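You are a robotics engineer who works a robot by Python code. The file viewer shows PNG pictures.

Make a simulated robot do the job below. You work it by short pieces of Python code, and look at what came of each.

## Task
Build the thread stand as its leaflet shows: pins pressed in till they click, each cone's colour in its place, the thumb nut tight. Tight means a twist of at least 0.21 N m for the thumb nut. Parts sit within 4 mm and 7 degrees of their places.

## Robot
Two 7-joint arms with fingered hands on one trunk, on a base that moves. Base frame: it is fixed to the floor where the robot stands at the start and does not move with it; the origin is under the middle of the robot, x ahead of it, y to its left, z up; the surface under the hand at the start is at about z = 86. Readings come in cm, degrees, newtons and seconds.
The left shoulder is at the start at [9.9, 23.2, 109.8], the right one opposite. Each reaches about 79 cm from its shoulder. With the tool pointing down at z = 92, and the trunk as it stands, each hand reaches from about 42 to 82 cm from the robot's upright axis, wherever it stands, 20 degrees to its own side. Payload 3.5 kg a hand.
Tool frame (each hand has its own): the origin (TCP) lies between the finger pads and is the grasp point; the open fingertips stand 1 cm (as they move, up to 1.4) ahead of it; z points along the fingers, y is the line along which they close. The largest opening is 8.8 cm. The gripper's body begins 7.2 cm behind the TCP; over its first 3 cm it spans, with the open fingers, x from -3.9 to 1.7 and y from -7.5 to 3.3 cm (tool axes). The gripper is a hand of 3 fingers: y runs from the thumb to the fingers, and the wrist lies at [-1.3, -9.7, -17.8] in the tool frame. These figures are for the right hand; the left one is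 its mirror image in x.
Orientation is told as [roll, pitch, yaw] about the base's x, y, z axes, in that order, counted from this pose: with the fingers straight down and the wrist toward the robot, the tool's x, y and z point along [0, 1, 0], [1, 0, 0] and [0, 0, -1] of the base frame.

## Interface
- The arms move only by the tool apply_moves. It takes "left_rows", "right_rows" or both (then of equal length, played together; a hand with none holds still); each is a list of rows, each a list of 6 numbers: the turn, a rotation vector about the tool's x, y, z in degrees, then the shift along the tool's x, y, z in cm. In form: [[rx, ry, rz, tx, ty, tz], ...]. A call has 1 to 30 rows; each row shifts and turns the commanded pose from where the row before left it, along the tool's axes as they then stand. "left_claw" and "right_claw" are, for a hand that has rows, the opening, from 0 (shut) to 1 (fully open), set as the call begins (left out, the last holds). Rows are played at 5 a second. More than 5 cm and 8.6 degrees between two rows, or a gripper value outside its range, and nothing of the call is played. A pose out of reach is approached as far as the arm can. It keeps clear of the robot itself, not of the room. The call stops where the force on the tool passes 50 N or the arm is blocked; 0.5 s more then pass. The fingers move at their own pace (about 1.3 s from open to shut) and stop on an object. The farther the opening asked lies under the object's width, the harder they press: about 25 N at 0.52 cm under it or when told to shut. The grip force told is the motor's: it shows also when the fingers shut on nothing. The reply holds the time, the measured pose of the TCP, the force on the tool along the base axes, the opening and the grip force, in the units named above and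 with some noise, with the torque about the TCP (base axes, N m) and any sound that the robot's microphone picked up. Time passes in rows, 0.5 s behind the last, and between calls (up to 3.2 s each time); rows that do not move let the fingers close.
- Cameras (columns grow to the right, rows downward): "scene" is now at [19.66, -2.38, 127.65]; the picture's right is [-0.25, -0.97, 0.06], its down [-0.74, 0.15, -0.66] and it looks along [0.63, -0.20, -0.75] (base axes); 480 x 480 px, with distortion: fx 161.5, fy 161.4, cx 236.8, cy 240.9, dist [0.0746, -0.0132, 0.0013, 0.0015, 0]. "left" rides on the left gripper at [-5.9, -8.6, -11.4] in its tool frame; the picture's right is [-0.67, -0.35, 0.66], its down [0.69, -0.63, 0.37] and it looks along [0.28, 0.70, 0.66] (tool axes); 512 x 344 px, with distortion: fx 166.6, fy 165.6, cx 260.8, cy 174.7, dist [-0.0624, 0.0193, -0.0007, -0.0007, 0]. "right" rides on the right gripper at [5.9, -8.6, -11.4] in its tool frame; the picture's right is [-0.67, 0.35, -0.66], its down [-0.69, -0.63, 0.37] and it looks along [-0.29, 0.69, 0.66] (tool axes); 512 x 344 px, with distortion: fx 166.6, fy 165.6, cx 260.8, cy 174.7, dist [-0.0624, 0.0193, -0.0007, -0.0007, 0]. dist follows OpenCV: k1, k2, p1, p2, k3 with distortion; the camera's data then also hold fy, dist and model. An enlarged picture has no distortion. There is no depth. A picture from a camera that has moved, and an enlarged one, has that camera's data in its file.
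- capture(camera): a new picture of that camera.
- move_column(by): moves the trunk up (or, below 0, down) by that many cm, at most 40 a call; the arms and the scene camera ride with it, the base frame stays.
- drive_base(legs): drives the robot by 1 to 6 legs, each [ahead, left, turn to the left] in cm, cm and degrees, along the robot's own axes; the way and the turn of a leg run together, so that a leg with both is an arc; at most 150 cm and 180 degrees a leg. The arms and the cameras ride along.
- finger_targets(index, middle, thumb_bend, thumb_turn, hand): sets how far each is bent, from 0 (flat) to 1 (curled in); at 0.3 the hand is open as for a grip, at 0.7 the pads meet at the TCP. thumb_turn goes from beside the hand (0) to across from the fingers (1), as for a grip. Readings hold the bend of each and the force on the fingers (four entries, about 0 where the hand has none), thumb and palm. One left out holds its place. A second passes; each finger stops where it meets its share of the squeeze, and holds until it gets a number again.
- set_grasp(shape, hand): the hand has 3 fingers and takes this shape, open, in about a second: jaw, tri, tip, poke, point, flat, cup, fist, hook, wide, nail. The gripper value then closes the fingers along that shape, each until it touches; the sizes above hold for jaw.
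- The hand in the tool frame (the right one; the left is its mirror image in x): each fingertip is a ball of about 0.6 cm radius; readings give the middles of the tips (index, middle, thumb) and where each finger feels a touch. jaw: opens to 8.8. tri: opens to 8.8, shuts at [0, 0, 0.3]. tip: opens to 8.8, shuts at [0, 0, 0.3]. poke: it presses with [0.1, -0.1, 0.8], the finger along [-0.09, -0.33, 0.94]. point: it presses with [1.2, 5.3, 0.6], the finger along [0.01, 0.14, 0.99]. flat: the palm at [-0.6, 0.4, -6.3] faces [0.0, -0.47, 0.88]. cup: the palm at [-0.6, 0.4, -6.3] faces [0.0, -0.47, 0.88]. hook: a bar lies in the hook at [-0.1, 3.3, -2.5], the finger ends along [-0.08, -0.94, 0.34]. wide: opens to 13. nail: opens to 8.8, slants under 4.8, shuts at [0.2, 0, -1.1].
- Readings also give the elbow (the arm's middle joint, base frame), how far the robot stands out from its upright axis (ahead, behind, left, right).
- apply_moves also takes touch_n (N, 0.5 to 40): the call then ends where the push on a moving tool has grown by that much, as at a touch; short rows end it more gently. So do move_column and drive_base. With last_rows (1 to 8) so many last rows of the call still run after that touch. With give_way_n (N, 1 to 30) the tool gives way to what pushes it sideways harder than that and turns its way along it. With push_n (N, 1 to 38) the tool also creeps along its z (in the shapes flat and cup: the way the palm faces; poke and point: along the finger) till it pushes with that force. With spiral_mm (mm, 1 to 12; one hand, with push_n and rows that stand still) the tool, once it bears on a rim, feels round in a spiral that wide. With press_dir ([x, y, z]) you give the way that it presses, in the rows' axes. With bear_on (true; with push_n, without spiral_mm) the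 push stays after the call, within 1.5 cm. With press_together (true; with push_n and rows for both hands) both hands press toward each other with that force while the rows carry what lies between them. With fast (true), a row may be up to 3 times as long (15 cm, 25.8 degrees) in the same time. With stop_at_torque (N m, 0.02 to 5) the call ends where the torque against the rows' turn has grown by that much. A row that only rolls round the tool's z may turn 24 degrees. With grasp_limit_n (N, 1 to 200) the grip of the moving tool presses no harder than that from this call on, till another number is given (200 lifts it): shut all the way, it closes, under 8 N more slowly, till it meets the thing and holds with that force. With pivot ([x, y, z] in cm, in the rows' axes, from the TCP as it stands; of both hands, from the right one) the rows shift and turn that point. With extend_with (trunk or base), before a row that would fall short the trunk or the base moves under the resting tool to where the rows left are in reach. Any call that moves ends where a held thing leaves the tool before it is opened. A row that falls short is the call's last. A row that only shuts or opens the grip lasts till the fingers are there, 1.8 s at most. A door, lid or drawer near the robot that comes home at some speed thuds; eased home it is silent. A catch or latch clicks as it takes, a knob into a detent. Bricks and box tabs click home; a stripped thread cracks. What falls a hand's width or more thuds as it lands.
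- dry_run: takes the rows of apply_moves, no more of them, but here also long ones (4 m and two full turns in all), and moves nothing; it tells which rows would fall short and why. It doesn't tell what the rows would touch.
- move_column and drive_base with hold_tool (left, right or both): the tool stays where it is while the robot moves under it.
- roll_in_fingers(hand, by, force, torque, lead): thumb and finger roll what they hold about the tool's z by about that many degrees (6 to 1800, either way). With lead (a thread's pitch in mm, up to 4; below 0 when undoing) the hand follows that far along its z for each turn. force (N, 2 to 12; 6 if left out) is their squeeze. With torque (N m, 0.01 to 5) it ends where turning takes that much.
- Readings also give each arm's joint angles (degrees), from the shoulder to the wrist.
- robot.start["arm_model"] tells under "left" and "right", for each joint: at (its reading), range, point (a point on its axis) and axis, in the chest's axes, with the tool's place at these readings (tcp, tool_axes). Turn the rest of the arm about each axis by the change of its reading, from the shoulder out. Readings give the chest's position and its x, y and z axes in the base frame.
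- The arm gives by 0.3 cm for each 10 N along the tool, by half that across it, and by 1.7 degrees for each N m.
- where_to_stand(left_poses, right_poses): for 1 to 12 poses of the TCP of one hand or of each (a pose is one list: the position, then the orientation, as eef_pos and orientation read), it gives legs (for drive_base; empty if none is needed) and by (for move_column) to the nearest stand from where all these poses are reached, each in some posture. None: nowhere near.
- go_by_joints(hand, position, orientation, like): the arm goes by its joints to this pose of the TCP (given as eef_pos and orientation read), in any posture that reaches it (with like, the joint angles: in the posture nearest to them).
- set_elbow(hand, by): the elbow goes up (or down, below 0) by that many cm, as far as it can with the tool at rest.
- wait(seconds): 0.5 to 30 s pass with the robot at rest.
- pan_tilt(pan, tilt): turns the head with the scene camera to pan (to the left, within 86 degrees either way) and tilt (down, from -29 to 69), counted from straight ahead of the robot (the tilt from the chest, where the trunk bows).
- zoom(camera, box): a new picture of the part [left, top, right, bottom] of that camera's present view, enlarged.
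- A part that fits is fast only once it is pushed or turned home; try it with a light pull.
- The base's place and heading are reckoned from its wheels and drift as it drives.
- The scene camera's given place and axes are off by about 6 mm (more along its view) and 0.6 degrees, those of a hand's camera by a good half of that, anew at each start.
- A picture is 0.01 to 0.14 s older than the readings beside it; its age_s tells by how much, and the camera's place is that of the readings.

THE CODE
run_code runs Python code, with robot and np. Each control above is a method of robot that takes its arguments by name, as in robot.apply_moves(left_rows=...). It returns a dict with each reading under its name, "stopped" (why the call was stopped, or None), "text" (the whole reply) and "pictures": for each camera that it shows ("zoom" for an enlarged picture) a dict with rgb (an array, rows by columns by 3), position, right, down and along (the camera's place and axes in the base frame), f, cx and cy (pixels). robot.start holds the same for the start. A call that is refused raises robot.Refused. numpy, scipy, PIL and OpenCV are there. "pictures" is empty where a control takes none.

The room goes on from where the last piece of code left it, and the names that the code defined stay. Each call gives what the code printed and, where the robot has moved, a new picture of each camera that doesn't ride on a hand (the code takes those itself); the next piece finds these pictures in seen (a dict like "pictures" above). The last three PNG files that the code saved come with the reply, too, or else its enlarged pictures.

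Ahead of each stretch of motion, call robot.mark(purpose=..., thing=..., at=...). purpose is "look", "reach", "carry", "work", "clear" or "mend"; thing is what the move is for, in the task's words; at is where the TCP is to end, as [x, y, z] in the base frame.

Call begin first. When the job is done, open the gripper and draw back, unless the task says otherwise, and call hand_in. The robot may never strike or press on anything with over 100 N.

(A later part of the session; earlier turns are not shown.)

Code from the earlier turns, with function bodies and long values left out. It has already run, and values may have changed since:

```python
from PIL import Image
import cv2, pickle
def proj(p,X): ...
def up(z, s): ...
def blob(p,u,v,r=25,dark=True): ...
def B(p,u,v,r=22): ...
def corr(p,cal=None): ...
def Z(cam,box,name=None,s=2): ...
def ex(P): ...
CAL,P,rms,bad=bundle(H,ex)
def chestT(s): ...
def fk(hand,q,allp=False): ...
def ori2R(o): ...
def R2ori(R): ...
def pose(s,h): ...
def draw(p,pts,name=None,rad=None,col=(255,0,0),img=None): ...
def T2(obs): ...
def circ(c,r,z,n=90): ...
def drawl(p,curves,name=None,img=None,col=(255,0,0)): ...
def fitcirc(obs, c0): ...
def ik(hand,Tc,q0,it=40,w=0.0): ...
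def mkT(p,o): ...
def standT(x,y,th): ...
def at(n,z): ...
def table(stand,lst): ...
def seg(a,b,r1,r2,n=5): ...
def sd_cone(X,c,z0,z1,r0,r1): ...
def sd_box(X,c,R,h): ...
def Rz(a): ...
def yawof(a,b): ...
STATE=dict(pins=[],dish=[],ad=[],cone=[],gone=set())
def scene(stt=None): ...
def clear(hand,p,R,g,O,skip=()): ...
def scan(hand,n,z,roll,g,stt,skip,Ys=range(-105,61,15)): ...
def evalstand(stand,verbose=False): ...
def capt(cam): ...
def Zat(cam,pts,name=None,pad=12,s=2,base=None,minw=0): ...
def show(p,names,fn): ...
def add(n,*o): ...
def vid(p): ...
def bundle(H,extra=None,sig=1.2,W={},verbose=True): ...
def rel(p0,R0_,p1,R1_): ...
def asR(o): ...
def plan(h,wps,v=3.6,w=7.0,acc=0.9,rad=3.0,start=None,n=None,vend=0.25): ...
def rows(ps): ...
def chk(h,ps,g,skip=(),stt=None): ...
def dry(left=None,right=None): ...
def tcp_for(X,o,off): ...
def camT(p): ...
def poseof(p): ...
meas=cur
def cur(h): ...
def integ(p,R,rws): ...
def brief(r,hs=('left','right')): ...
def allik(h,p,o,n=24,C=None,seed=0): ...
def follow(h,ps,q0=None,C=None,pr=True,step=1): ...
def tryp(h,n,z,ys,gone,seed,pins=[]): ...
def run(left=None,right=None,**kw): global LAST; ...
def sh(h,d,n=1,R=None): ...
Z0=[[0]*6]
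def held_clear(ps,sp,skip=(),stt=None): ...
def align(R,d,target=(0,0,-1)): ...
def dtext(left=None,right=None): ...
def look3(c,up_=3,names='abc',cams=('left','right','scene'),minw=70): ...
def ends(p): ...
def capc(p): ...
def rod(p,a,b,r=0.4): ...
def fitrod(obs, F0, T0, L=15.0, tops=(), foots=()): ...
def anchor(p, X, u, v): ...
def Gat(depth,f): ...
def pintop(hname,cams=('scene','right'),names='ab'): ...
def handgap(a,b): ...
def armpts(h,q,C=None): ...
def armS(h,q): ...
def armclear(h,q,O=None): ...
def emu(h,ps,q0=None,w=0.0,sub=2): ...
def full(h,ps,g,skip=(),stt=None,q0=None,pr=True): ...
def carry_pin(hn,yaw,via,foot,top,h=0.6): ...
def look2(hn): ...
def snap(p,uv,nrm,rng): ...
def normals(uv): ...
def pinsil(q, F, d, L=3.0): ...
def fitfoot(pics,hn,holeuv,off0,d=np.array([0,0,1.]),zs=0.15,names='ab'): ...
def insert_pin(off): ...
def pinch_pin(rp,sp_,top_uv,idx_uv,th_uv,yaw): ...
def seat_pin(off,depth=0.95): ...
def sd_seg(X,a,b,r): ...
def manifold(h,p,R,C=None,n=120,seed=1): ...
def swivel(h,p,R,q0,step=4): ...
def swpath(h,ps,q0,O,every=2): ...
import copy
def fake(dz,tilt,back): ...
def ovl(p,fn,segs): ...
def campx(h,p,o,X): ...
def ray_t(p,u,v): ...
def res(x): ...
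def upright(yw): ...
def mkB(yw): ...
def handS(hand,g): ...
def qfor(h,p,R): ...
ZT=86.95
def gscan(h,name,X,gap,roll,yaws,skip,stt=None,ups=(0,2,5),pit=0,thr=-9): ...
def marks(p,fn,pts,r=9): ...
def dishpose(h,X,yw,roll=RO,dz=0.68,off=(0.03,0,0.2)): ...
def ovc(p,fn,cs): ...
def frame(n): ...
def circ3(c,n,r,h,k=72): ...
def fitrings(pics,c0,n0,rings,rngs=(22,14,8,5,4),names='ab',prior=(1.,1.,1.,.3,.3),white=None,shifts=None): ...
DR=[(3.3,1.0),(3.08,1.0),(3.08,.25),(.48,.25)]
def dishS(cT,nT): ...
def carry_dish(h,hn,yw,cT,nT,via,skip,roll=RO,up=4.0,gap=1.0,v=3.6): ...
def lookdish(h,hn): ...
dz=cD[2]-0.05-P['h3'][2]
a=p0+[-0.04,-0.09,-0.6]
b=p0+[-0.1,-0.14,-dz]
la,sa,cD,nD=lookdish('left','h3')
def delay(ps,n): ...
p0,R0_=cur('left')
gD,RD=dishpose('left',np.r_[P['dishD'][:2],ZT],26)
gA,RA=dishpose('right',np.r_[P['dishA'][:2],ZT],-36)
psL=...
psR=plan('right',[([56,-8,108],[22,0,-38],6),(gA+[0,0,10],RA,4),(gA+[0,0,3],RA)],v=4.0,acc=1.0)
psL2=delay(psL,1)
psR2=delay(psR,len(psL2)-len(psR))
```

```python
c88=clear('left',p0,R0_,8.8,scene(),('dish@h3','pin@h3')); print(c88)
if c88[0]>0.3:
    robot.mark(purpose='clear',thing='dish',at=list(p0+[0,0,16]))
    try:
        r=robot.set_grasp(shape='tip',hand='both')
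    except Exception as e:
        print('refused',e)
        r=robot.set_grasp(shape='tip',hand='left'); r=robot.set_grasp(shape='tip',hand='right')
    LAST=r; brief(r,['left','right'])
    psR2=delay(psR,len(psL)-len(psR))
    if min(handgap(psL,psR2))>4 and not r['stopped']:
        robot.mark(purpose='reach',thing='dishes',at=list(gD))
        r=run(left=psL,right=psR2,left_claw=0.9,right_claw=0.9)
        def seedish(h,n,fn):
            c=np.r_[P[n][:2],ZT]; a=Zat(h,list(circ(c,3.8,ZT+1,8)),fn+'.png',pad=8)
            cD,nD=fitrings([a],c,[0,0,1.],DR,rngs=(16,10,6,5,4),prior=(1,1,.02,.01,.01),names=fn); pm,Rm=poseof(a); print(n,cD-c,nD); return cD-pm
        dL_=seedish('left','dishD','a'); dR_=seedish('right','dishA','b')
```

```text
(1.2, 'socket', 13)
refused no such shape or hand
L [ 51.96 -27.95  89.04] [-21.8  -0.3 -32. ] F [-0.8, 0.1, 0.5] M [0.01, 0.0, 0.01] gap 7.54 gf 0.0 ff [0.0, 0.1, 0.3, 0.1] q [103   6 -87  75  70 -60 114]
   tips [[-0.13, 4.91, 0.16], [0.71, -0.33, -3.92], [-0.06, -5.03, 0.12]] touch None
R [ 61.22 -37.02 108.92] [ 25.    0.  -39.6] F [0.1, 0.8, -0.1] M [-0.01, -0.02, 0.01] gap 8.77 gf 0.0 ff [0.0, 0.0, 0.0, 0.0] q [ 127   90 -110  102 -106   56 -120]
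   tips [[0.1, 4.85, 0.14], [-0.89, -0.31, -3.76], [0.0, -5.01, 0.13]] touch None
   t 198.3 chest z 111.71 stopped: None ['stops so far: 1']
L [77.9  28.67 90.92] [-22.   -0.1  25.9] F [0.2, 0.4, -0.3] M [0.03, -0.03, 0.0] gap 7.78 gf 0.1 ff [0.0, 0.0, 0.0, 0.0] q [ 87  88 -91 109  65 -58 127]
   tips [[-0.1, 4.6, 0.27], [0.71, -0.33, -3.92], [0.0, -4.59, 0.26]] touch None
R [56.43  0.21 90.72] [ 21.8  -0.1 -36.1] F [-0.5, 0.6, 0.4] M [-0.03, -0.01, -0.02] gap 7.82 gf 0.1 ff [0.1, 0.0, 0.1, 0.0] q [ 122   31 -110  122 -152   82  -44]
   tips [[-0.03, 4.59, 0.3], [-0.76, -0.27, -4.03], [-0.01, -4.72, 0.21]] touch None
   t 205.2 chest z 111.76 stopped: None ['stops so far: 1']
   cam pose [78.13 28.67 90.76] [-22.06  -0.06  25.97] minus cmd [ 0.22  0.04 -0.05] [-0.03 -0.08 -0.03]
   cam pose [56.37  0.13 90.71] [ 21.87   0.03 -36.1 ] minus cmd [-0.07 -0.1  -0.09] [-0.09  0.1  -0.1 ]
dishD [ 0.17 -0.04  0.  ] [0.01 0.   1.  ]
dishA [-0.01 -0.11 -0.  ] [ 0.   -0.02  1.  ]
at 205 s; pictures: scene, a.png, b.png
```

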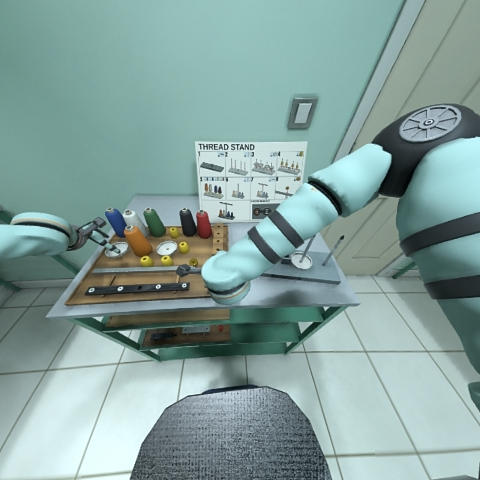

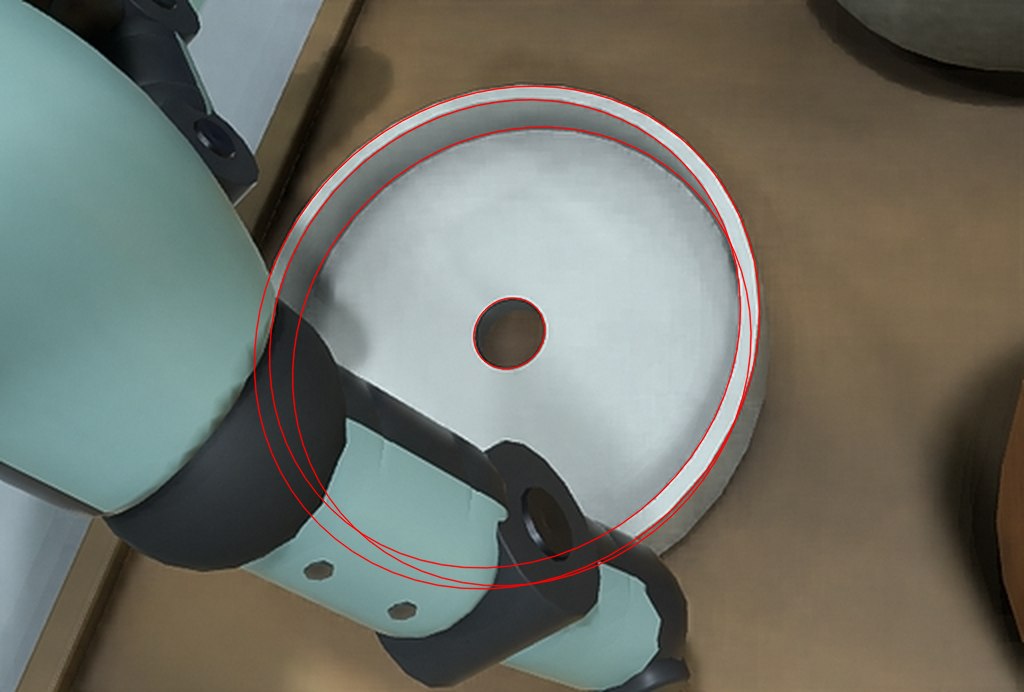

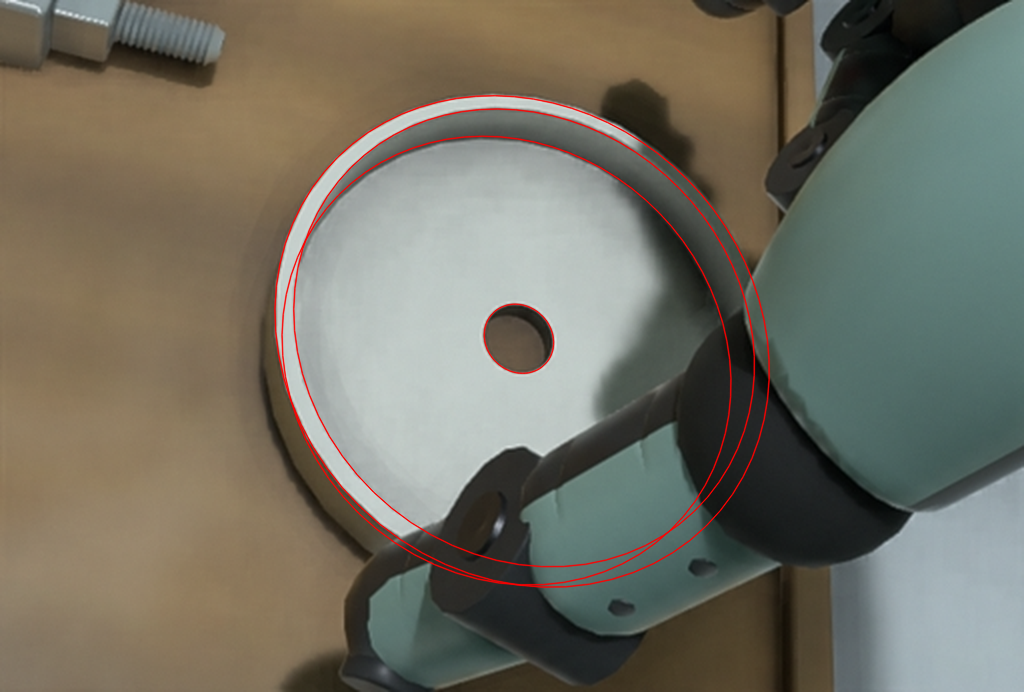

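```python
def downto(h,d,ytip=0.0,z=ZT+0.62):
    p0,R0_=cur(h); ctr=p0+d; g=tcp_for(np.r_[ctr[:2],z],R0_,[0,ytip,0.26])
    return plan(h,[(g+[0,0,1.6],R0_,.8),(g,R0_)],v=.55,acc=.5,n=7)
r=run(left=downto('left',dL_,-0.05),right=downto('right',dR_,-0.08),touch_n=3)
r=run(left=Z0,right=Z0,left_claw=0.6,right_claw=0.6,grasp_limit_n=7)
HD={}
def helddish(h,fn):
    pm,Rm=meas(h); c=pm+Rm@[0,-.1,.26]-[0,0,.62]; a=Zat(h,list(circ(c,3.8,c[2]+1,8)),fn+'.png',pad=8)
    cD,nD=fitrings([a],c,[0,0,1.],DR,rngs=(16,10,6,5,4),prior=(1,1,.1,.3,.3),names=fn); pm,Rm=poseof(a); HD[h]=(Rm.T@(cD-pm),Rm.T@nD); print(h,cD,nD,HD[h])
    print([ (frame(nD).T@(pm+Rm@t-cD)).round(2) for t in (LAST[h+'_fingertips'][0],LAST[h+'_fingertips'][2])])
helddish('left','a'); helddish('right','b')
```

```text
L [77.94 28.47 88.06] [-22.   -0.1  25.8] F [-0.2, -0.1, 0.6] M [-0.01, -0.02, -0.02] gap 7.78 gf 0.1 ff [0.0, 0.1, 0.1, 0.0] q [ 86  86 -94 108  60 -56 131]
   tips [[-0.1, 4.6, 0.27], [0.71, -0.33, -3.92], [0.0, -4.59, 0.26]] touch None
R [56.66  0.04 87.66] [ 21.8  -0.1 -36.1] F [0.5, 0.2, -0.6] M [-0.01, 0.0, -0.03] gap 7.82 gf 0.0 ff [0.0, 0.0, 0.1, 0.1] q [ 119   29 -112  120 -156   82  -42]
   tips [[-0.03, 4.59, 0.3], [-0.76, -0.27, -4.03], [-0.01, -4.72, 0.21]] touch None
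   t 206.9 chest z 111.66 stopped: None ['stops so far: 1']
   cam pose [78.04 28.58 88.03] [-21.98  -0.13  25.95] minus cmd [0.14 0.01 0.22] [ 0.07 -0.11 -0.05]
   cam pose [56.68 -0.14 87.82] [ 21.85   0.02 -36.15] minus cmd [ 0.09 -0.32  0.01] [-0.11  0.11 -0.16]
L [77.92 28.49 88.07] [-21.9  -0.1  26. ] F [0.22, -0.03, 0.11] M [0.03, 0.01, 0.0] gap 6.05 gf 7.5 ff [6.2, 0.0, 6.3, 0.0] q [ 86  86 -94 108  60 -56 131]
   tips [[-0.03, 3.52, 0.26], [0.71, -0.3, -4.41], [0.01, -3.72, 0.27]] touch [[-0.01, 3.18, 0.28], None, [0.02, -3.23, 0.41]]
R [56.64  0.04 87.67] [ 21.8  -0.1 -36.1] F [-0.09, 0.15, 0.15] M [0.02, 0.0, 0.03] gap 6.28 gf 7.5 ff [6.1, 0.0, 7.4, 0.1] q [ 119   29 -112  120 -156   82  -42]
   tips [[-0.02, 3.65, 0.41], [-0.67, -0.27, -4.45], [-0.08, -3.67, 0.29]] touch [[-0.06, 3.38, 0.42], None, [-0.08, -3.39, 0.42]]
   t 208.0 chest z 111.66 stopped: None ['stops so far: 1']
   cam pose [78.03 28.6  88.04] [-21.98  -0.13  25.99] minus cmd [0.12 0.02 0.23] [ 0.08 -0.11 -0.01]
   cam pose [56.64 -0.13 87.83] [ 21.87   0.07 -36.15] minus cmd [ 0.06 -0.31  0.02] [-0.07  0.13 -0.15]
left [77.86 28.5  87.1 ] [0.   0.02 1.  ] (array([ 0.34, -0.2 ,  0.88]), array([-0.36,  0.01, -0.93]))
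[array([3.39, 1.52, 0.76]), array([-3.13, -1.62,  0.64])]
right [56.77 -0.06 86.99] [ 0.   -0.01  1.  ] (array([-0.19,  0.06,  0.83]), array([ 0.36,  0.01, -0.93]))
[array([ 2.9 , -2.11,  0.49]), array([-3.07,  2.12,  0.51])]
at 208 s; pictures: scene, a.png, b.png
```

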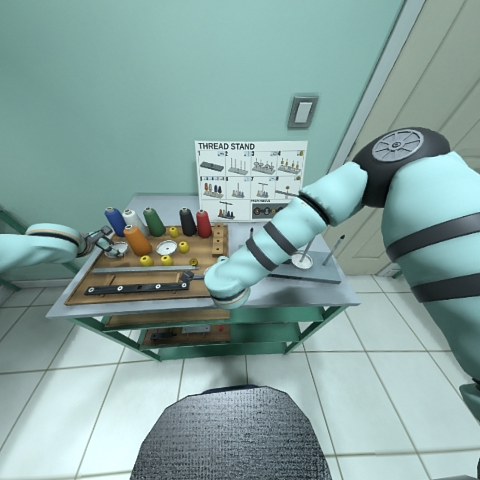

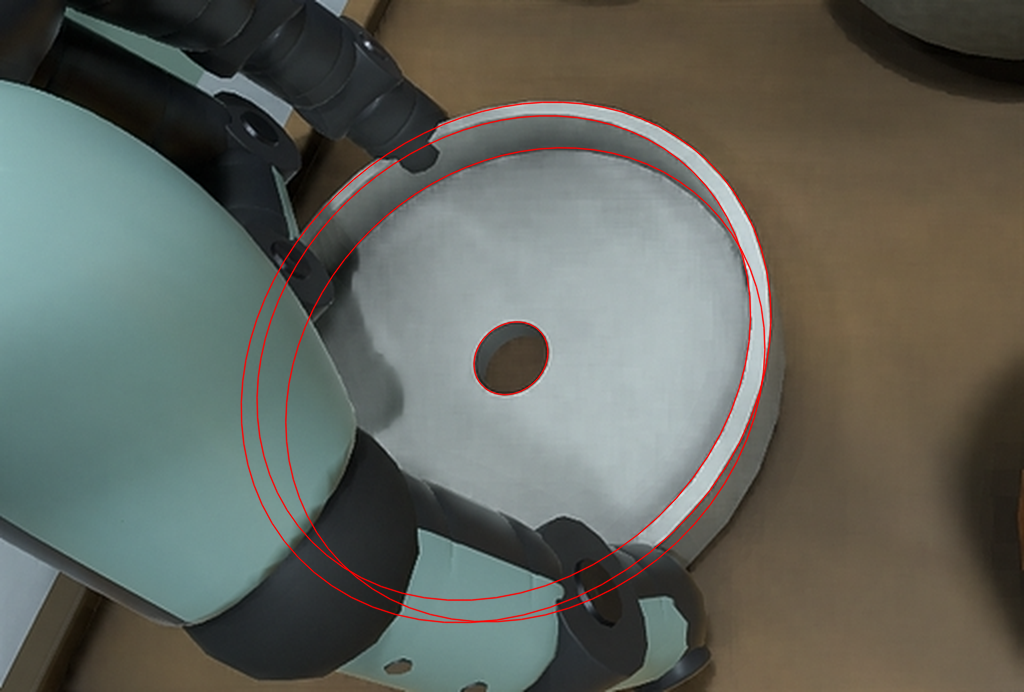

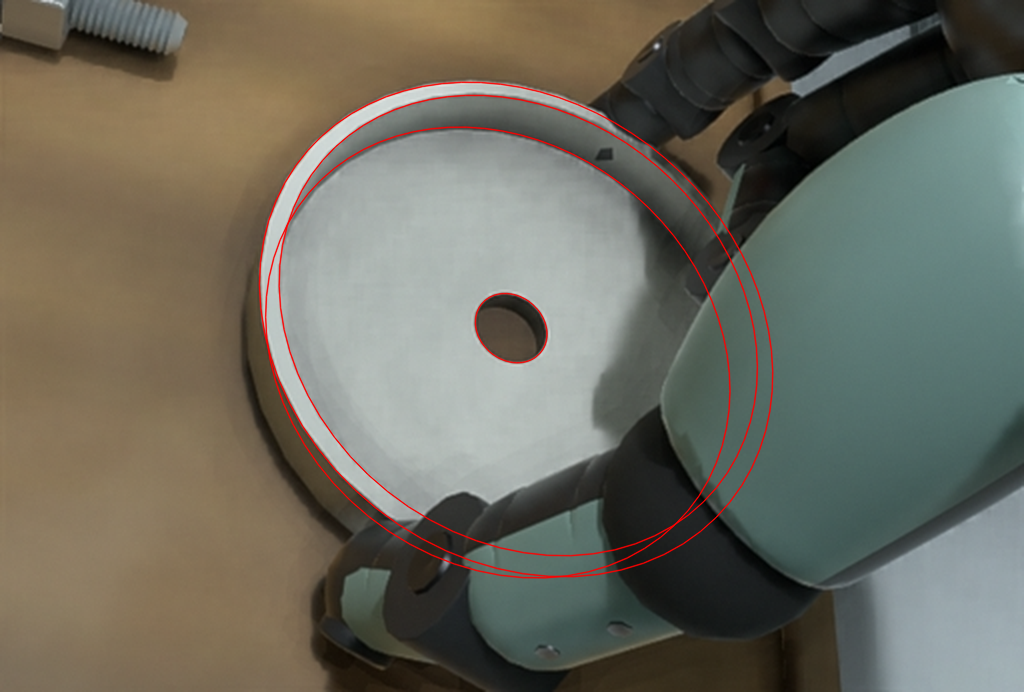

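```python
STATE['gone']|={'dishA','dishD'}
psR,hovR,RpR=carry_dish('right','h4',-32,*HD['right'],[[54,-6,105.5]],(),up=7,gap=0.8)
psL,hovL,RpL=carry_dish('left','h1',-10,*HD['left'],[[70,19,105]],(),up=11,gap=0.8)
psR2=psR+[psR[-1]]*(len(psL)-len(psR)); print(len(psL),len(psR),handgap(psL,psR2)); print(dtext(left=psL,right=psR2))
```

```text
right rows 19 hand ((2.1, 'rimR', 2), 0) arm ((9.0, 'rimR'), 0) joint margin (6, 4, 10) ikerr 0.0 end q [ 134  113 -119  130 -116   57 -123]
[(0.7, 'rimR'), (1.0, 'rimR'), (2.1, 'mast'), (3.8, 'mast'), (6.4, 'mast'), (7.6, 'pin@h1'), (6.3, 'pin@h1'), (4.8, 'pin@h1'), (4.0, 'pin@h1'), (3.7, 'pin@h1'), (3.6, 'pin@h2'), (2.6, 'pin@h2'), (2.9, 'pin@h2'), (2.2, 'pin@h3'), (2.1, 'pin@h3'), (2.1, 'pin@h3'), (2.0, 'pin@h4'), (1.8, 'pin@h4'), (1.0, 'pin@h4'), (0.5, 'pin@h4')]
down [(2.9, 'pin@h4'), (1.1, 'pin@h4'), (0.6, 'pin@h4'), (0.6, 'pin@h4'), (0.7, 'pin@h4'), (0.7, 'pin@h4'), (0.8, 'pin@h4'), (0.8, 'pin@h4')] open (0.8, 'pin@h4', 14)
every row is in reach
left rows 25 hand ((2.4, 'blue', 0), 0) arm ((6.9, 'orange'), 0) joint margin (23, 4, 15) ikerr 0.0 end q [119  38 -87 104  90 -77 136]
[(2.4, 'blue'), (2.4, 'blue'), (2.6, 'blue'), (2.8, 'blue'), (3.0, 'blue'), (3.2, 'orange'), (2.8, 'orange'), (2.4, 'orange'), (1.8, 'orange'), (2.1, 'orange'), (3.0, 'orange'), (3.8, 'orange'), (4.6, 'orange'), (5.9, 'orange'), (8.1, 'orange'), (10.6, 'orange'), (10.5, 'red'), (10.1, 'red'), (9.5, 'pin@h1'), (6.1, 'pin@h1'), (3.4, 'pin@h1'), (2.1, 'pin@h1'), (2.0, 'pin@h1'), (1.8, 'pin@h1'), (1.1, 'pin@h1'), (0.6, 'pin@h1')]
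down [(2.9, 'pin@h1'), (1.2, 'pin@h1'), (0.6, 'pin@h1'), (0.6, 'pin@h1'), (0.6, 'pin@h1'), (0.7, 'pin@h1'), (0.7, 'pin@h1'), (0.7, 'pin@h1')] open (0.7, 'pin@h1', 14)
left hand would fall short: row 26 (row 26: the arm would meet the other arm; short by 12.7 cm and 0.0 degrees; the last pose is in reach with the trunk moved by -10.0 cm; with extend_with the robot l
26 20 [22, 22, 22, 22, 22, 23, 25, 26, 27, 28, 30, 32, 33, 34, 34, 33, 32, 30, 27, 23, 20, 17, 15, 14, 14, 14]
every row is in reach
at 208 s; pictures: scene
```

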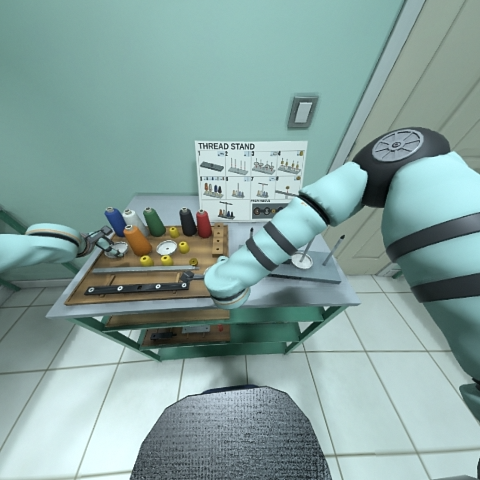

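```python
robot.mark(purpose='carry',thing='dishes',at=list(tcp_for(P['h1'],RpL,HD['left'][0])))
r=run(left=psL,right=psR2)
def lookd(h,hn,fn):
    cT,nT=HD[h]; pm,Rm=meas(h); c=pm+Rm@cT
    a=Zat(h,list(circ(c,3.5,c[2]+1,8))+[P[hn]],fn+'.png',pad=4)
    cD,nD=fitrings([a],c,Rm@nT,DR,rngs=(14,9,6,5,4),prior=(1,1,.08,.3,.3),names=fn)
    im=a['rgb'].copy()
    for r_,h_ in DR: cv2.polylines(im,[np.round(proj(corr(a),circ3(cD,nD,r_,h_))*16).astype(np.int32)],True,(255,0,0),1,cv2.LINE_AA,4)
    for cc in (circ(P[hn],.465,P[hn][2]),circ(P['t'+hn[1]],.15,P['t'+hn[1]][2])): cv2.polylines(im,[np.round(proj(corr(a),cc)*16).astype(np.int32)],False,(0,255,0),1,cv2.LINE_AA,4)
    Image.fromarray(im).save(fn+'.png')
    print(h,'dish',cD,nD,'minus top',cD-P['t'+hn[1]],'top px',proj(corr(a),P['t'+hn[1]]).round()); return a,cD
la,cL=lookd('left','h1','a'); ra,cR=lookd('right','h4','b')
```

```text
L [ 59.38 -12.47 103.67] [-22.1  -0.1  -9.7] F [0.7, -0.2, -0.2] M [-0.01, 0.03, 0.01] gap 5.97 gf 6.9 ff [6.5, 0.0, 6.5, 0.0] q [120  39 -87 105  90 -77 137]
   tips [[-0.03, 3.52, 0.26], [0.79, -0.18, -4.89], [0.16, -3.69, 0.17]] touch [[-0.01, 3.19, 0.23], None, [0.12, -3.18, 0.17]]
R [ 48.77 -34.11 103.24] [ 22.   -0.2 -31.9] F [-0.6, -0.9, 0.2] M [-0.01, -0.04, 0.01] gap 6.34 gf 6.7 ff [5.9, 0.0, 5.9, 0.1] q [ 128  113 -112  130 -116   57 -122]
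   tips [[-0.06, 3.67, 0.38], [-0.67, -0.2, -4.87], [-0.03, -3.52, 0.29]] touch [[0.14, 3.35, 0.42], None, [-0.11, -3.19, 0.17]]
   t 214.3 chest z 111.34 stopped: None ['stops so far: 1']
   cam pose [ 59.46 -12.45 103.66] [-21.98  -0.11  -9.79] minus cmd [0.15 0.07 0.26] [ 0.   -0.11  0.21]
   cam pose [ 48.63 -34.24 103.23] [ 22.02  -0.05 -31.87] minus cmd [ 0.07 -0.12 -0.07] [-0.   -0.05  0.13]
left dish [ 59.3  -12.4  102.71] [0.01 0.01 1.  ] minus top [0.2  0.1  1.05] top px [570. 366.]
right dish [ 48.82 -34.17 102.39] [ 0.01 -0.02  1.  ] minus top [ 0.14 -0.14  0.73] top px [473. 347.]
at 214 s; pictures: scene, a.png, b.png
```

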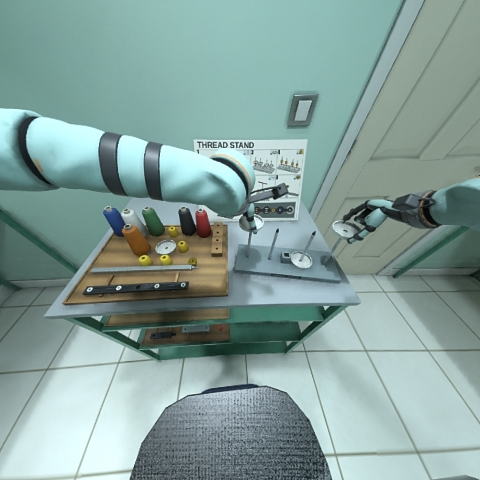

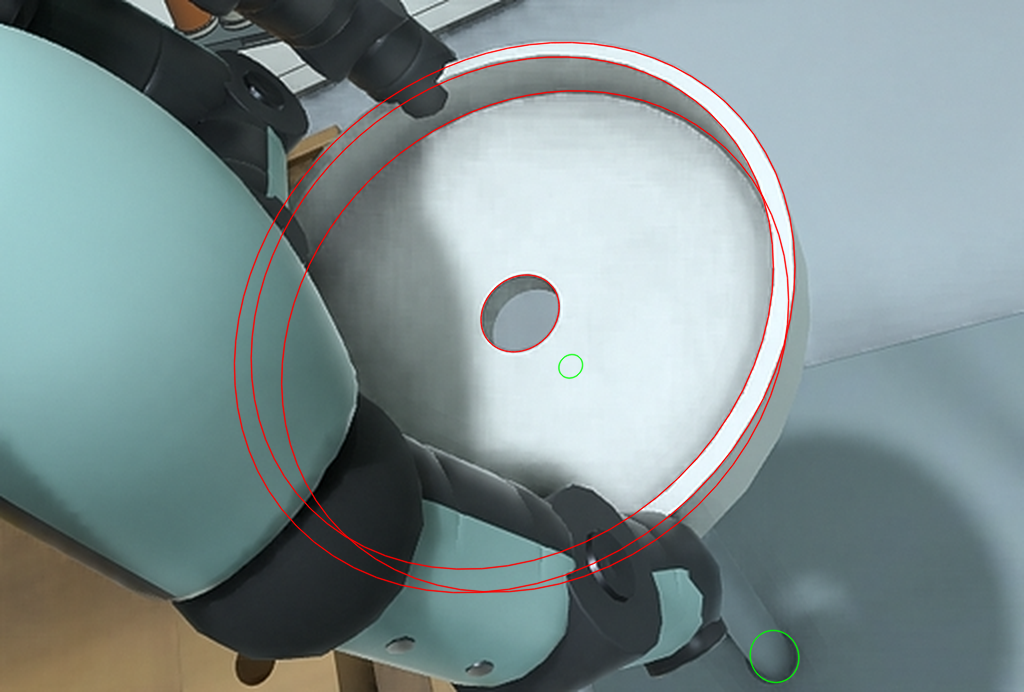

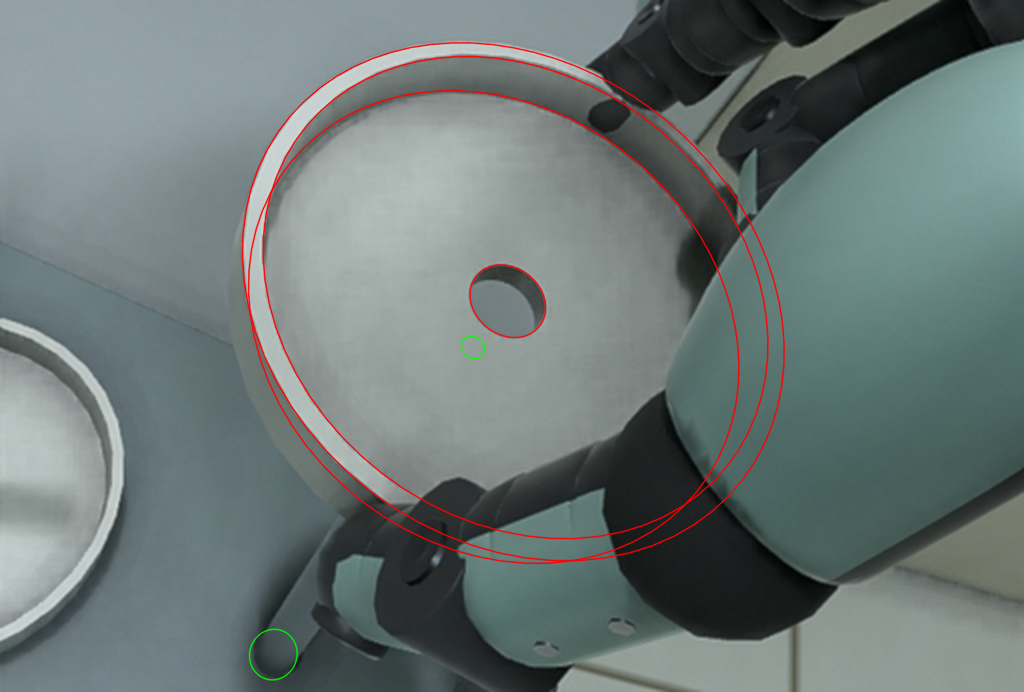

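```python
def over(h,c,hn,depth=0.7):
    d=c-P['t'+hn[1]]; rest=d[2]-0.45
    return sh(h,[-d[0],-d[1],-rest],1)+sh(h,[0,0,-(0.45+depth)],3)
r=run(left=over('left',cL,'h1'),right=over('right',cR,'h4'),touch_n=2.5)
la,cL=lookd('left','h1','a'); ra,cR=lookd('right','h4','b')
```

```text
L [ 59.04 -12.59 101.88] [-21.8  -0.1  -9.8] F [0.3, -0.3, -0.2] M [-0.01, 0.01, 0.0] gap 5.97 gf 6.6 ff [6.5, 0.0, 6.5, 0.0] q [118  38 -88 106  87 -77 139]
   tips [[-0.03, 3.52, 0.26], [0.79, -0.18, -4.89], [-0.05, -3.71, 0.21]] touch [[-0.03, 3.26, 0.29], None, [0.04, -3.25, 0.13]]
R [ 48.34 -34.14 101.91] [ 22.   -0.2 -31.9] F [0.0, -0.1, -1.0] M [-0.02, -0.04, 0.01] gap 6.34 gf 6.6 ff [5.9, 0.0, 5.7, 0.0] q [ 126  113 -113  132 -118   55 -120]
   tips [[-0.06, 3.67, 0.38], [-0.67, -0.2, -4.87], [-0.03, -3.52, 0.29]] touch [[0.13, 3.28, 0.45], None, [-0.12, -3.24, 0.25]]
   t 215.6 chest z 111.35 stopped: None ['stops so far: 1']
   cam pose [ 59.16 -12.66 101.69] [-22.13   0.    -9.72] minus cmd [ 0.05 -0.04  0.04] [-0.13  0.02  0.28]
   cam pose [ 48.3  -34.17 101.86] [ 22.01  -0.12 -31.89] minus cmd [-0.13 -0.19 -0.01] [-0.06 -0.1   0.11]
left dish [ 59.01 -12.63 100.75] [ 0.02 -0.02  1.  ] minus top [-0.09 -0.13 -0.91] top px [486. 301.]
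right dish [ 48.5  -34.11 101.02] [ 0.01 -0.02  1.  ] minus top [-0.18 -0.08 -0.64] top px [510. 288.]
at 216 s; pictures: scene, a.png, b.png
```

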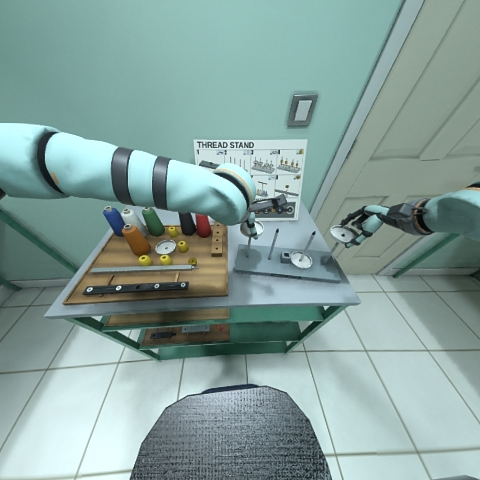

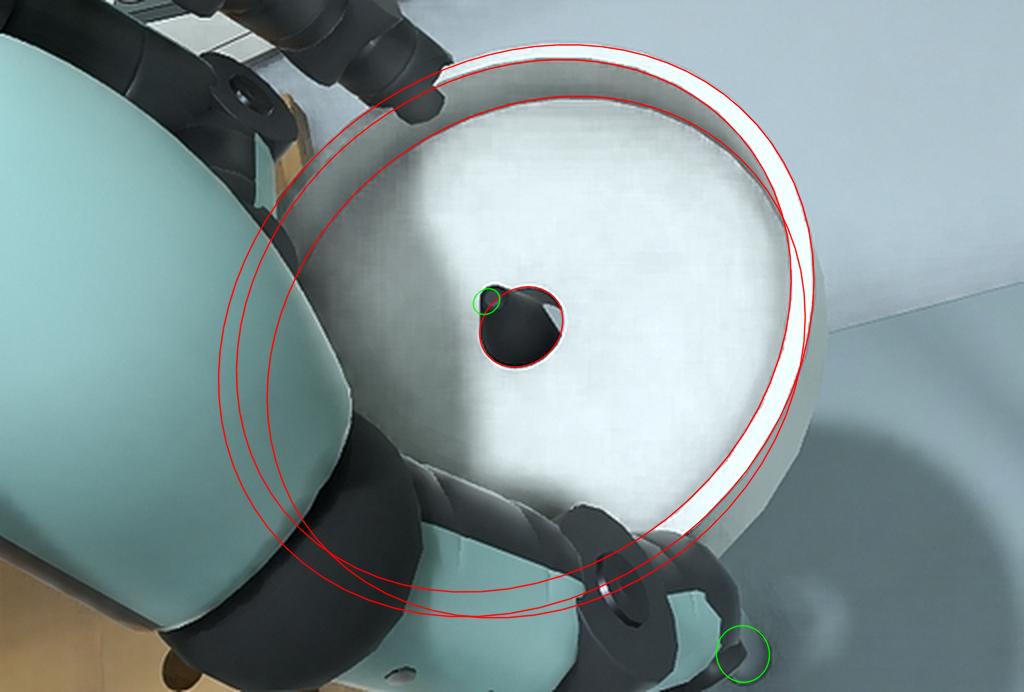

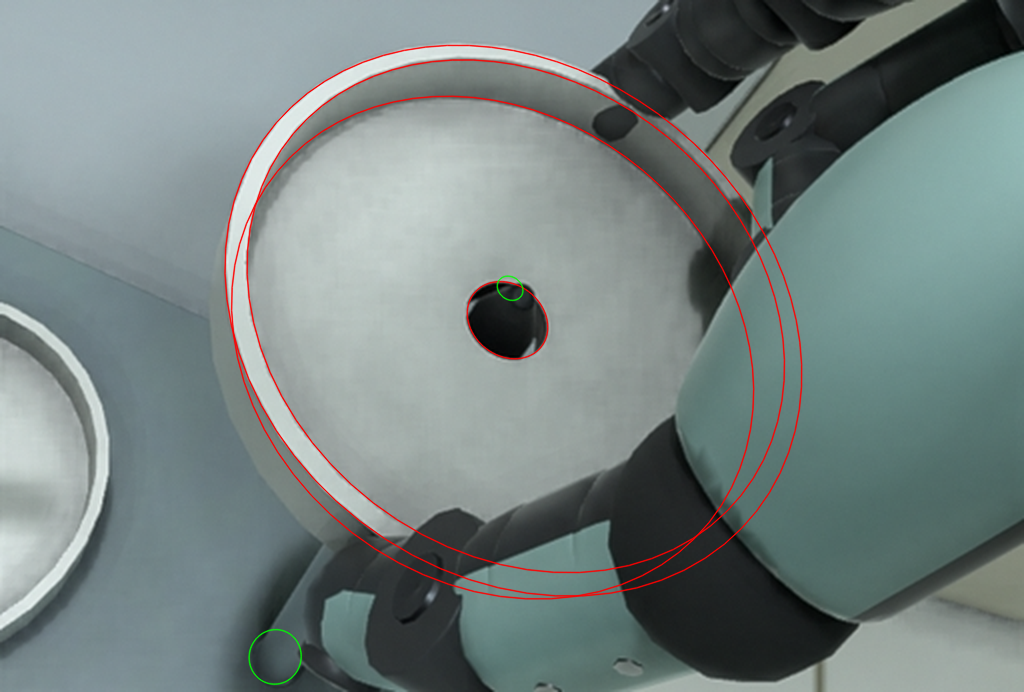

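```python
def slide(h,c,hn,lat,zbot=None,v=1.5,n=None):
    p0,R0_=cur(h); lean=P[hn]-P['t'+hn[1]]; zb=P[hn][2] if zbot is None else zbot; dz=c[2]-zb-0.03
    a=p0+[lat[0],lat[1],-0.7]; b=p0+[lat[0]+lean[0]*.9,lat[1]+lean[1]*.9,-dz]
    return plan(h,[(a,R0_,.3),(b,R0_)],v=v,acc=.35,vend=.12,n=n)
a=slide('left',cL,'h1',[0.03,0.08]); b=slide('right',cR,'h4',[0,0]); n=max(len(a),len(b))-1
r=run(left=slide('left',cL,'h1',[0.03,0.08],n=n),right=slide('right',cR,'h4',[0,0],n=n))
la,cL=lookd('left','h1','a'); ra,cR=lookd('right','h4','b')
```

```text
L [ 59.25 -12.17  89.51] [-22.1  -0.2  -9.8] F [-0.4, -0.3, 2.5] M [0.0, -0.01, -0.03] gap 5.95 gf 6.7 ff [6.5, 0.0, 6.3, 0.0] q [104  32 -94 104  66 -74 146]
   tips [[-0.03, 3.52, 0.26], [0.79, -0.18, -4.89], [0.14, -3.64, 0.21]] touch [[0.05, 3.22, 0.3], None, [0.05, -3.19, 0.19]]
R [ 48.21 -34.21  89.34] [ 22.1  -0.1 -31.8] F [2.4, -4.4, 8.2] M [0.1, 0.17, 0.04] gap 6.25 gf 7.1 ff [7.2, 0.0, 12.1, 0.1] q [ 105  103 -121  130 -152   35  -83]
   tips [[0.05, 3.8, 0.4], [-0.67, -0.2, -4.87], [0.09, -3.5, 0.16]] touch [[0.11, 3.45, 0.35], None, [-0.19, -3.49, 0.77]]
   t 218.5 chest z 111.76 stopped: None ['stops so far: 1']
   cam pose [ 59.3  -12.16  89.26] [-22.08  -0.06  -9.79] minus cmd [0.09 0.2  0.12] [-0.09 -0.05  0.21]
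   cam pose [ 48.03 -34.22  89.37] [ 22.07   0.11 -31.83] minus cmd [-0.28 -0.02  0.29] [0.12 0.05 0.17]
left dish [ 59.17 -12.13  88.37] [0.01 0.01 1.  ] minus top [  0.07   0.37 -13.29] top px [ -411. -1050.]
right dish [ 48.36 -34.17  88.56] [ 0.01 -0.02  1.  ] minus top [ -0.32  -0.14 -13.1 ] top px [ 1401. -1067.]
at 218 s; pictures: scene, a.png, b.png
```

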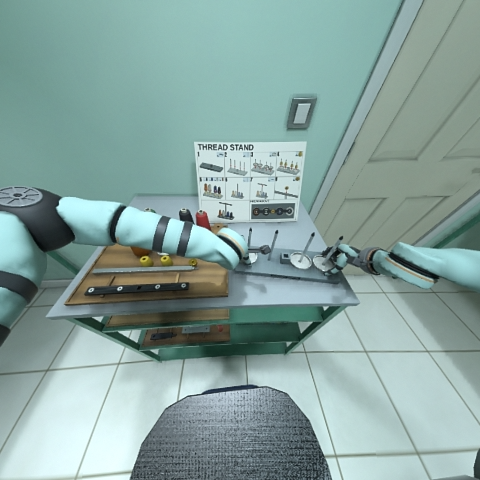

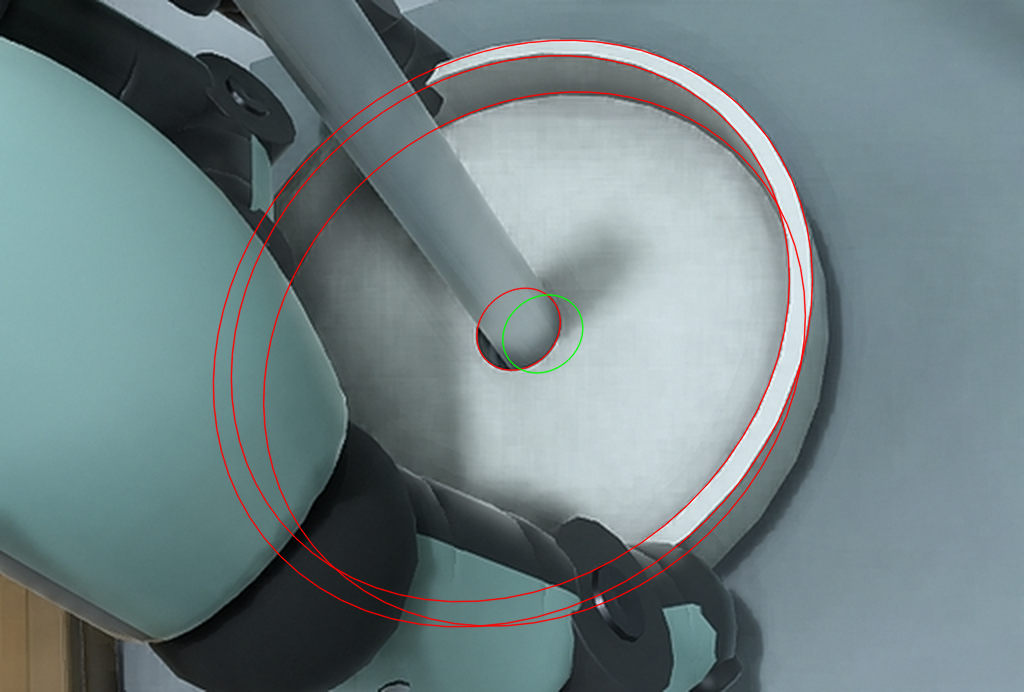

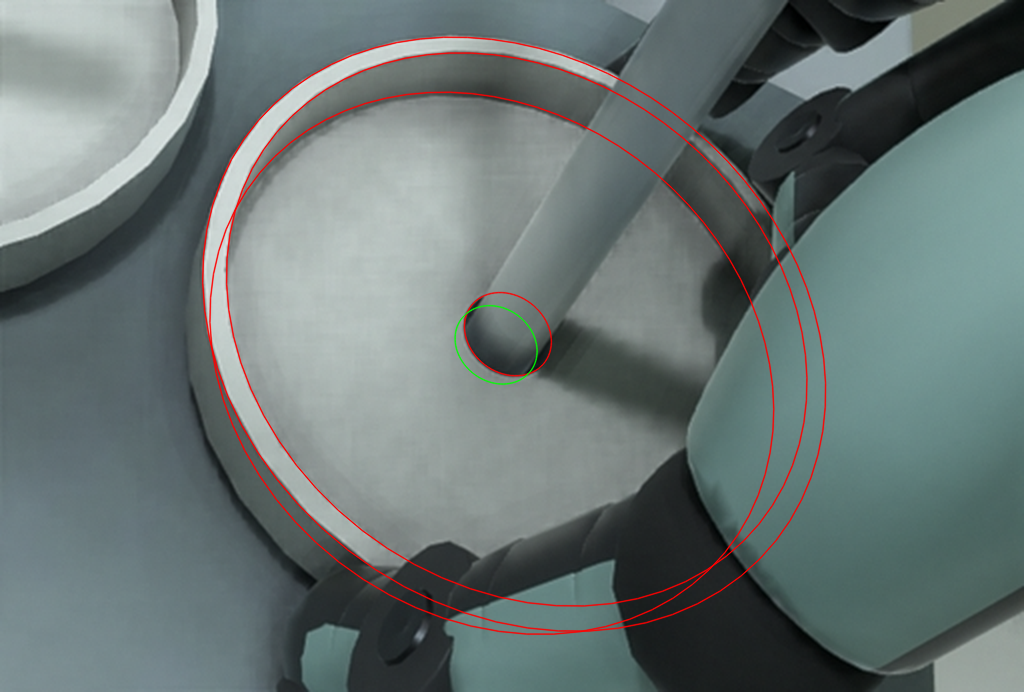

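```python
STATE['dish']=['h1','h3','h4']
gscan('right','dishC',np.r_[P['dishC'][:2],ZT+.62],7.8,22,range(-60,-15,5),('dishC',),ups=(0,2,5,9))
gscan('right','h2',P['h2']+[0,0,.62],7.6,22,range(-45,0,5),('pin@h2',),ups=(0,2,4,6,8))
st2=copy.deepcopy(STATE); st2['gone'].add('dishC'); st2['dish']=['h1','h2','h3','h4']
for n in ('ad1','ad2','ad3','ad4'):
    for h in ('right','left'):
        gscan(h,n,np.r_[P[n][:2],ZT+2.2],4.2,22 if n!='ad1' else 3,range(-70,10,10) if h=='right' else range(-45,50,10),(n,),stt=st2,ups=(0,2,5,9))
st2['ad']=['h1','h2','h3','h4']
for n in ('h1','h2','h3','h4'):
    for h in ('right','left'):
        gscan(h,n,P[n]+[0,0,2.45],3.8,22,range(-75,0,10) if h=='right' else range(-55,30,10),('pin@'+n,'ad@'+n,'dish@'+n),ups=(0,2,4,6,8),stt=st2)
```

```text
r dishC -60:0.6ad2/5 -55:0.7ad2/10 -50:0.9ad2/13 -45:1.1ad4/16 -40:0.8ad1/19 -35:0.7ad1/21 -30:0.5ad1/23 -25:0.4ad1/25 -20:0.3ad3/27
r h2 -45:0.1socket/0 -40:0.4socket/0 -35:0.6socket/0 -30:0.8socket/2 -25:1.0socket/5 -20:1.1socket/9 -15:1.2socket/14 -10:1.2socket/20 -5:0.5pin@h3/22
r ad1 -70:-0.4black/X -60:-0.5black/X -50:-0.3black/X -40:-0.1black/X -30:0.2black/X -20:0.4black/X -10:0.4black/X 0:0.3black/X
l ad1 -45:0.6green/65 -35:0.7green/61 -25:0.9green/59 -15:0.9green/57 -5:0.7green/57 5:0.4green/58 15:0.2green/52 25:0.1green/41 35:0.1green/30 45:-0.3green/21
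r ad2 -70:2.1ad3/19 -60:2.1ad3/24 -50:2.2ad3/28 -40:2.5ad3/30 -30:2.1black/28 -20:1.8black/28 -10:1.7black/30 0:1.9black/37
l ad2 -45:1.9black/50 -35:1.7black/44 -25:1.8black/40 -15:2.0black/36 -5:2.5black/33 5:2.8nut/31 15:2.7nut/29 25:2.7nut/15 35:2.8nut/0 45:3.0nut/7
r ad3 -70:0.2mast/11 -60:0.2mast/17 -50:0.2mast/21 -40:0.2mast/25 -30:0.2mast/28 -20:0.2mast/26 -10:0.2mast/26 0:0.2mast/29
l ad3 -45:0.2mast/36 -35:0.2mast/31 -25:0.2mast/26 -15:0.2mast/22 -5:0.2mast/19 5:0.2mast/17 15:0.2mast/16 25:0.2mast/11 35:0.2mast/0 45:0.3mast/X
r ad4 -70:0.2mast/X -60:0.2mast/X -50:0.2mast/7 -40:0.2mast/12 -30:0.2mast/17 -20:0.2mast/21 -10:0.2mast/25 0:-0.1orange/27
l ad4 -45:-1.5orange/41 -35:-1.2orange/35 -25:-0.6orange/30 -15:-0.4orange/25 -5:-0.7orange/22 5:-0.7orange/19 15:-0.5orange/17 25:0.0orange/16 35:0.2mast/7 45:0.4mast/0
r h1 -75:1.4pin@h2/23 -65:1.1pin@h2/18 -55:0.9pin@h2/13 -45:0.9pin@h2/8 -35:0.8pin@h2/6 -25:0.5pin@h2/8 -15:-0.1pin@h2/13 -5:-0.7pin@h2/23
l h1 -55:2.6dish@h2/51 -45:3.0dish@h2/46 -35:3.4dish@h2/43 -25:3.8dish@h2/40 -15:3.4dish@h2/39 -5:3.0dish@h2/29 5:2.6dish@h2/14 15:2.2dish@h2/0 25:1.8dish@h2/X
r h2 -75:0.7socket/15 -65:1.2socket/10 -55:1.3socket/5 -45:1.4socket/2 -35:1.6socket/3 -25:1.8socket/8 -15:1.9socket/17 -5:0.6pin@h3/21
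l h2 -55:-1.5pin@h1/45 -45:-0.6pin@h1/46 -35:0.1pin@h1/46 -25:0.6pin@h1/44 -15:0.9pin@h1/39 -5:1.0pin@h1/25 5:0.9pin@h1/12 15:1.1pin@h1/0 25:1.1socket/X
r h3 -75:1.2socket/3 -65:1.1pin@h4/0 -55:0.9pin@h4/X -45:0.9pin@h4/2 -35:0.8pin@h4/8 -25:0.4pin@h4/13 -15:-0.1pin@h4/17 -5:-0.7pin@h4/21
l h3 -55:-0.7pin@h2/28 -45:0.9pin@h2/29 -35:1.9socket/28 -25:1.7socket/26 -15:1.5socket/24 -5:1.3socket/20 5:1.2socket/15 15:1.1socket/5 25:0.6socket/0
r h4 -75:1.9dish@h3/X -65:2.2dish@h3/X -55:2.6dish@h3/2 -45:3.0dish@h3/8 -35:3.4dish@h3/12 -25:3.7dish@h3/16 -15:3.3dish@h3/21 -5:2.9dish@h3/5
l h4 -55:-1.5pin@h3/14 -45:-0.6pin@h3/14 -35:0.1pin@h3/14 -25:0.5pin@h3/12 -15:0.9pin@h3/8 -5:1.0pin@h3/4 5:0.9pin@h3/X 15:1.1pin@h3/X 25:1.5pin@h3/X
at 218 s; pictures: none, as the robot has not moved
```

```python
pl,Rl=cur('left'); pr,Rr=cur('right')
gC,RC=dishpose('right',np.r_[P['dishC'][:2],ZT],-45)
WL=([64,36,104],[-22,0,-5])
psL=plan('left',[(pl+[0,0,15.5],Rl,3.0),([60,10,106],[-22,0,-8],10),WL],v=4.6,acc=1.3)
psR=plan('right',[(pr+[0,0,17],Rr,2.0),([56,-12,107],[22,0,-40],10),(gC+[-2.5,-0.5,12],RC,6),(gC+[0,0,3],RC)],v=4.7,acc=1.4)
print(len(psL),len(psR))
sk=('dish@h1','dish@h4','dishC')
full('left',psL,7.6,skip=sk); full('right',psR+[(gC,RC)],7.8,skip=sk); print([clear('right',p,R,7.8,scene(),sk)[0] for p,R in psR]); print([clear('left',p,R,7.6,scene(),sk)[0] for p,R in psL]); print(handgap(psL,psR+[(gC,RC)]))
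print(dtext(left=psL,right=psR))
g4_,R4_=dishpose('right',np.r_[P['ad4'][:2],ZT+1.7],-30); print(handgap(psL[-1:],[(g4_+[0,0,z],R4_) for z in (0,5,10,15)]))
```

```text
20 23
left rows 19 hand ((0.6, 'pin@h1', 14), 0) arm ((4.7, 'pin@h1'), 0) joint margin (7, 4, 13) ikerr 0.0 end q [105 126 -93 124 117 -52  51]
right rows 23 hand ((0.7, 'pin@h4', 14), 0) arm ((5.2, 'pin@h4'), 0) joint margin (9, 4, 9) ikerr 0.0 end q [ 112   -5 -103   52 -133   76  -72]
[0.7, 0.7, 0.7, 0.7, 0.9, 3.5, 4.5, 5.1, 4.8, 4.9, 5.2, 4.2, 4.1, 3.8, 6.1, 9.0, 7.2, 6.4, 5.1, 4.1, 3.4, 1.9, 1.5]
[0.6, 0.6, 0.6, 0.6, 0.6, 2.5, 3.9, 4.9, 7.5, 11.4, 13.0, 14.5, 13.1, 10.8, 9.4, 9.7, 11.3, 13.2, 14.6, 15.1]
[14, 14, 14, 14, 14, 14, 15, 15, 15, 14, 14, 14, 14, 14, 14, 15, 15, 15, 15, 14, 13, 13, 12, 13]
every row is in reach
[8, 9, 9, 8]
at 218 s; pictures: scene
```

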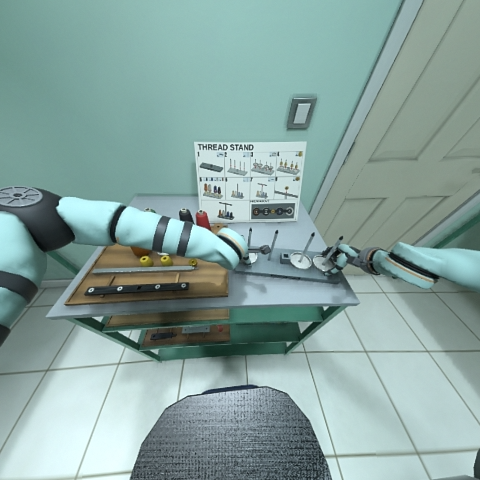

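```python
WL=([69,38,105],[-22,0,0])
def leave(h,wps,unload=0.2,nz=2,**kw):
    p0,R0_=cur(h); a=p0+[0,0,unload]; ps=plan(h,wps,start=(a,R0_),**kw)
    return [(p0,R0_)]+[ps[0]]*nz+ps[1:]
psL=leave('left',[(pl+[0,0,15.5],Rl,3.0),([62,10,106],[-22,0,-8],10),WL],v=4.6,acc=1.3,unload=.1)
psR=leave('right',[(pr+[0,0,17],Rr,2.0),([56,-12,107],[22,0,-40],10),(gC+[-2.5,-0.5,12],RC,6),(gC+[0,0,3],RC)],v=4.7,acc=1.4,unload=.3)
t=dtext(left=psL,right=psR); print(t,min(handgap(psL,psR)))
if 'every row' in t:
    robot.mark(purpose='reach',thing='dish',at=list(gC))
    r=run(left=psL,right=psR,left_claw=0.87,right_claw=0.89)
    dR_=seedish('right','dishC','b')
    sa=Zat('scene',[P['cFL'],P['cFR'],P['t1'],P['t4']],'a.png',pad=6)
```

```text
every row is in reach 14
L [ 69.02  37.97 105.13] [-22.   -0.1   0. ] F [0.1, -0.5, -0.9] M [0.02, 0.0, -0.01] gap 7.43 gf 0.1 ff [0.0, 0.0, 0.1, 0.0] q [105 119 -93 114 117 -54  53]
   tips [[-0.01, 4.41, 0.3], [0.72, -0.44, -4.03], [-0.03, -4.48, 0.24]] touch None
R [72.87 12.45 90.73] [ 21.8   0.  -45.1] F [-0.5, -0.2, -0.1] M [0.01, -0.01, -0.01] gap 7.86 gf 0.1 ff [0.1, 0.1, 0.0, 0.0] q [ 113   -1  -98   55 -136   81  -75]
   tips [[-0.01, 4.45, 0.25], [-0.68, -0.22, -3.98], [0.03, -4.65, 0.17]] touch None
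   t 224.7 chest z 111.74 stopped: None ['stops so far: 1']
   cam pose [ 69.01  38.1  105.  ] [-21.94   0.08   0.02] minus cmd [0.01 0.1  0.  ] [0.06 0.08 0.02]
   cam pose [72.89 12.67 90.69] [ 21.85   0.06 -45.19] minus cmd [-0.05 -0.18 -0.12] [-0.07  0.15 -0.19]
dishC [0.15 0.02 0.  ] [ 0. -0.  1.]
at 225 s; pictures: scene, b.png, a.png
```

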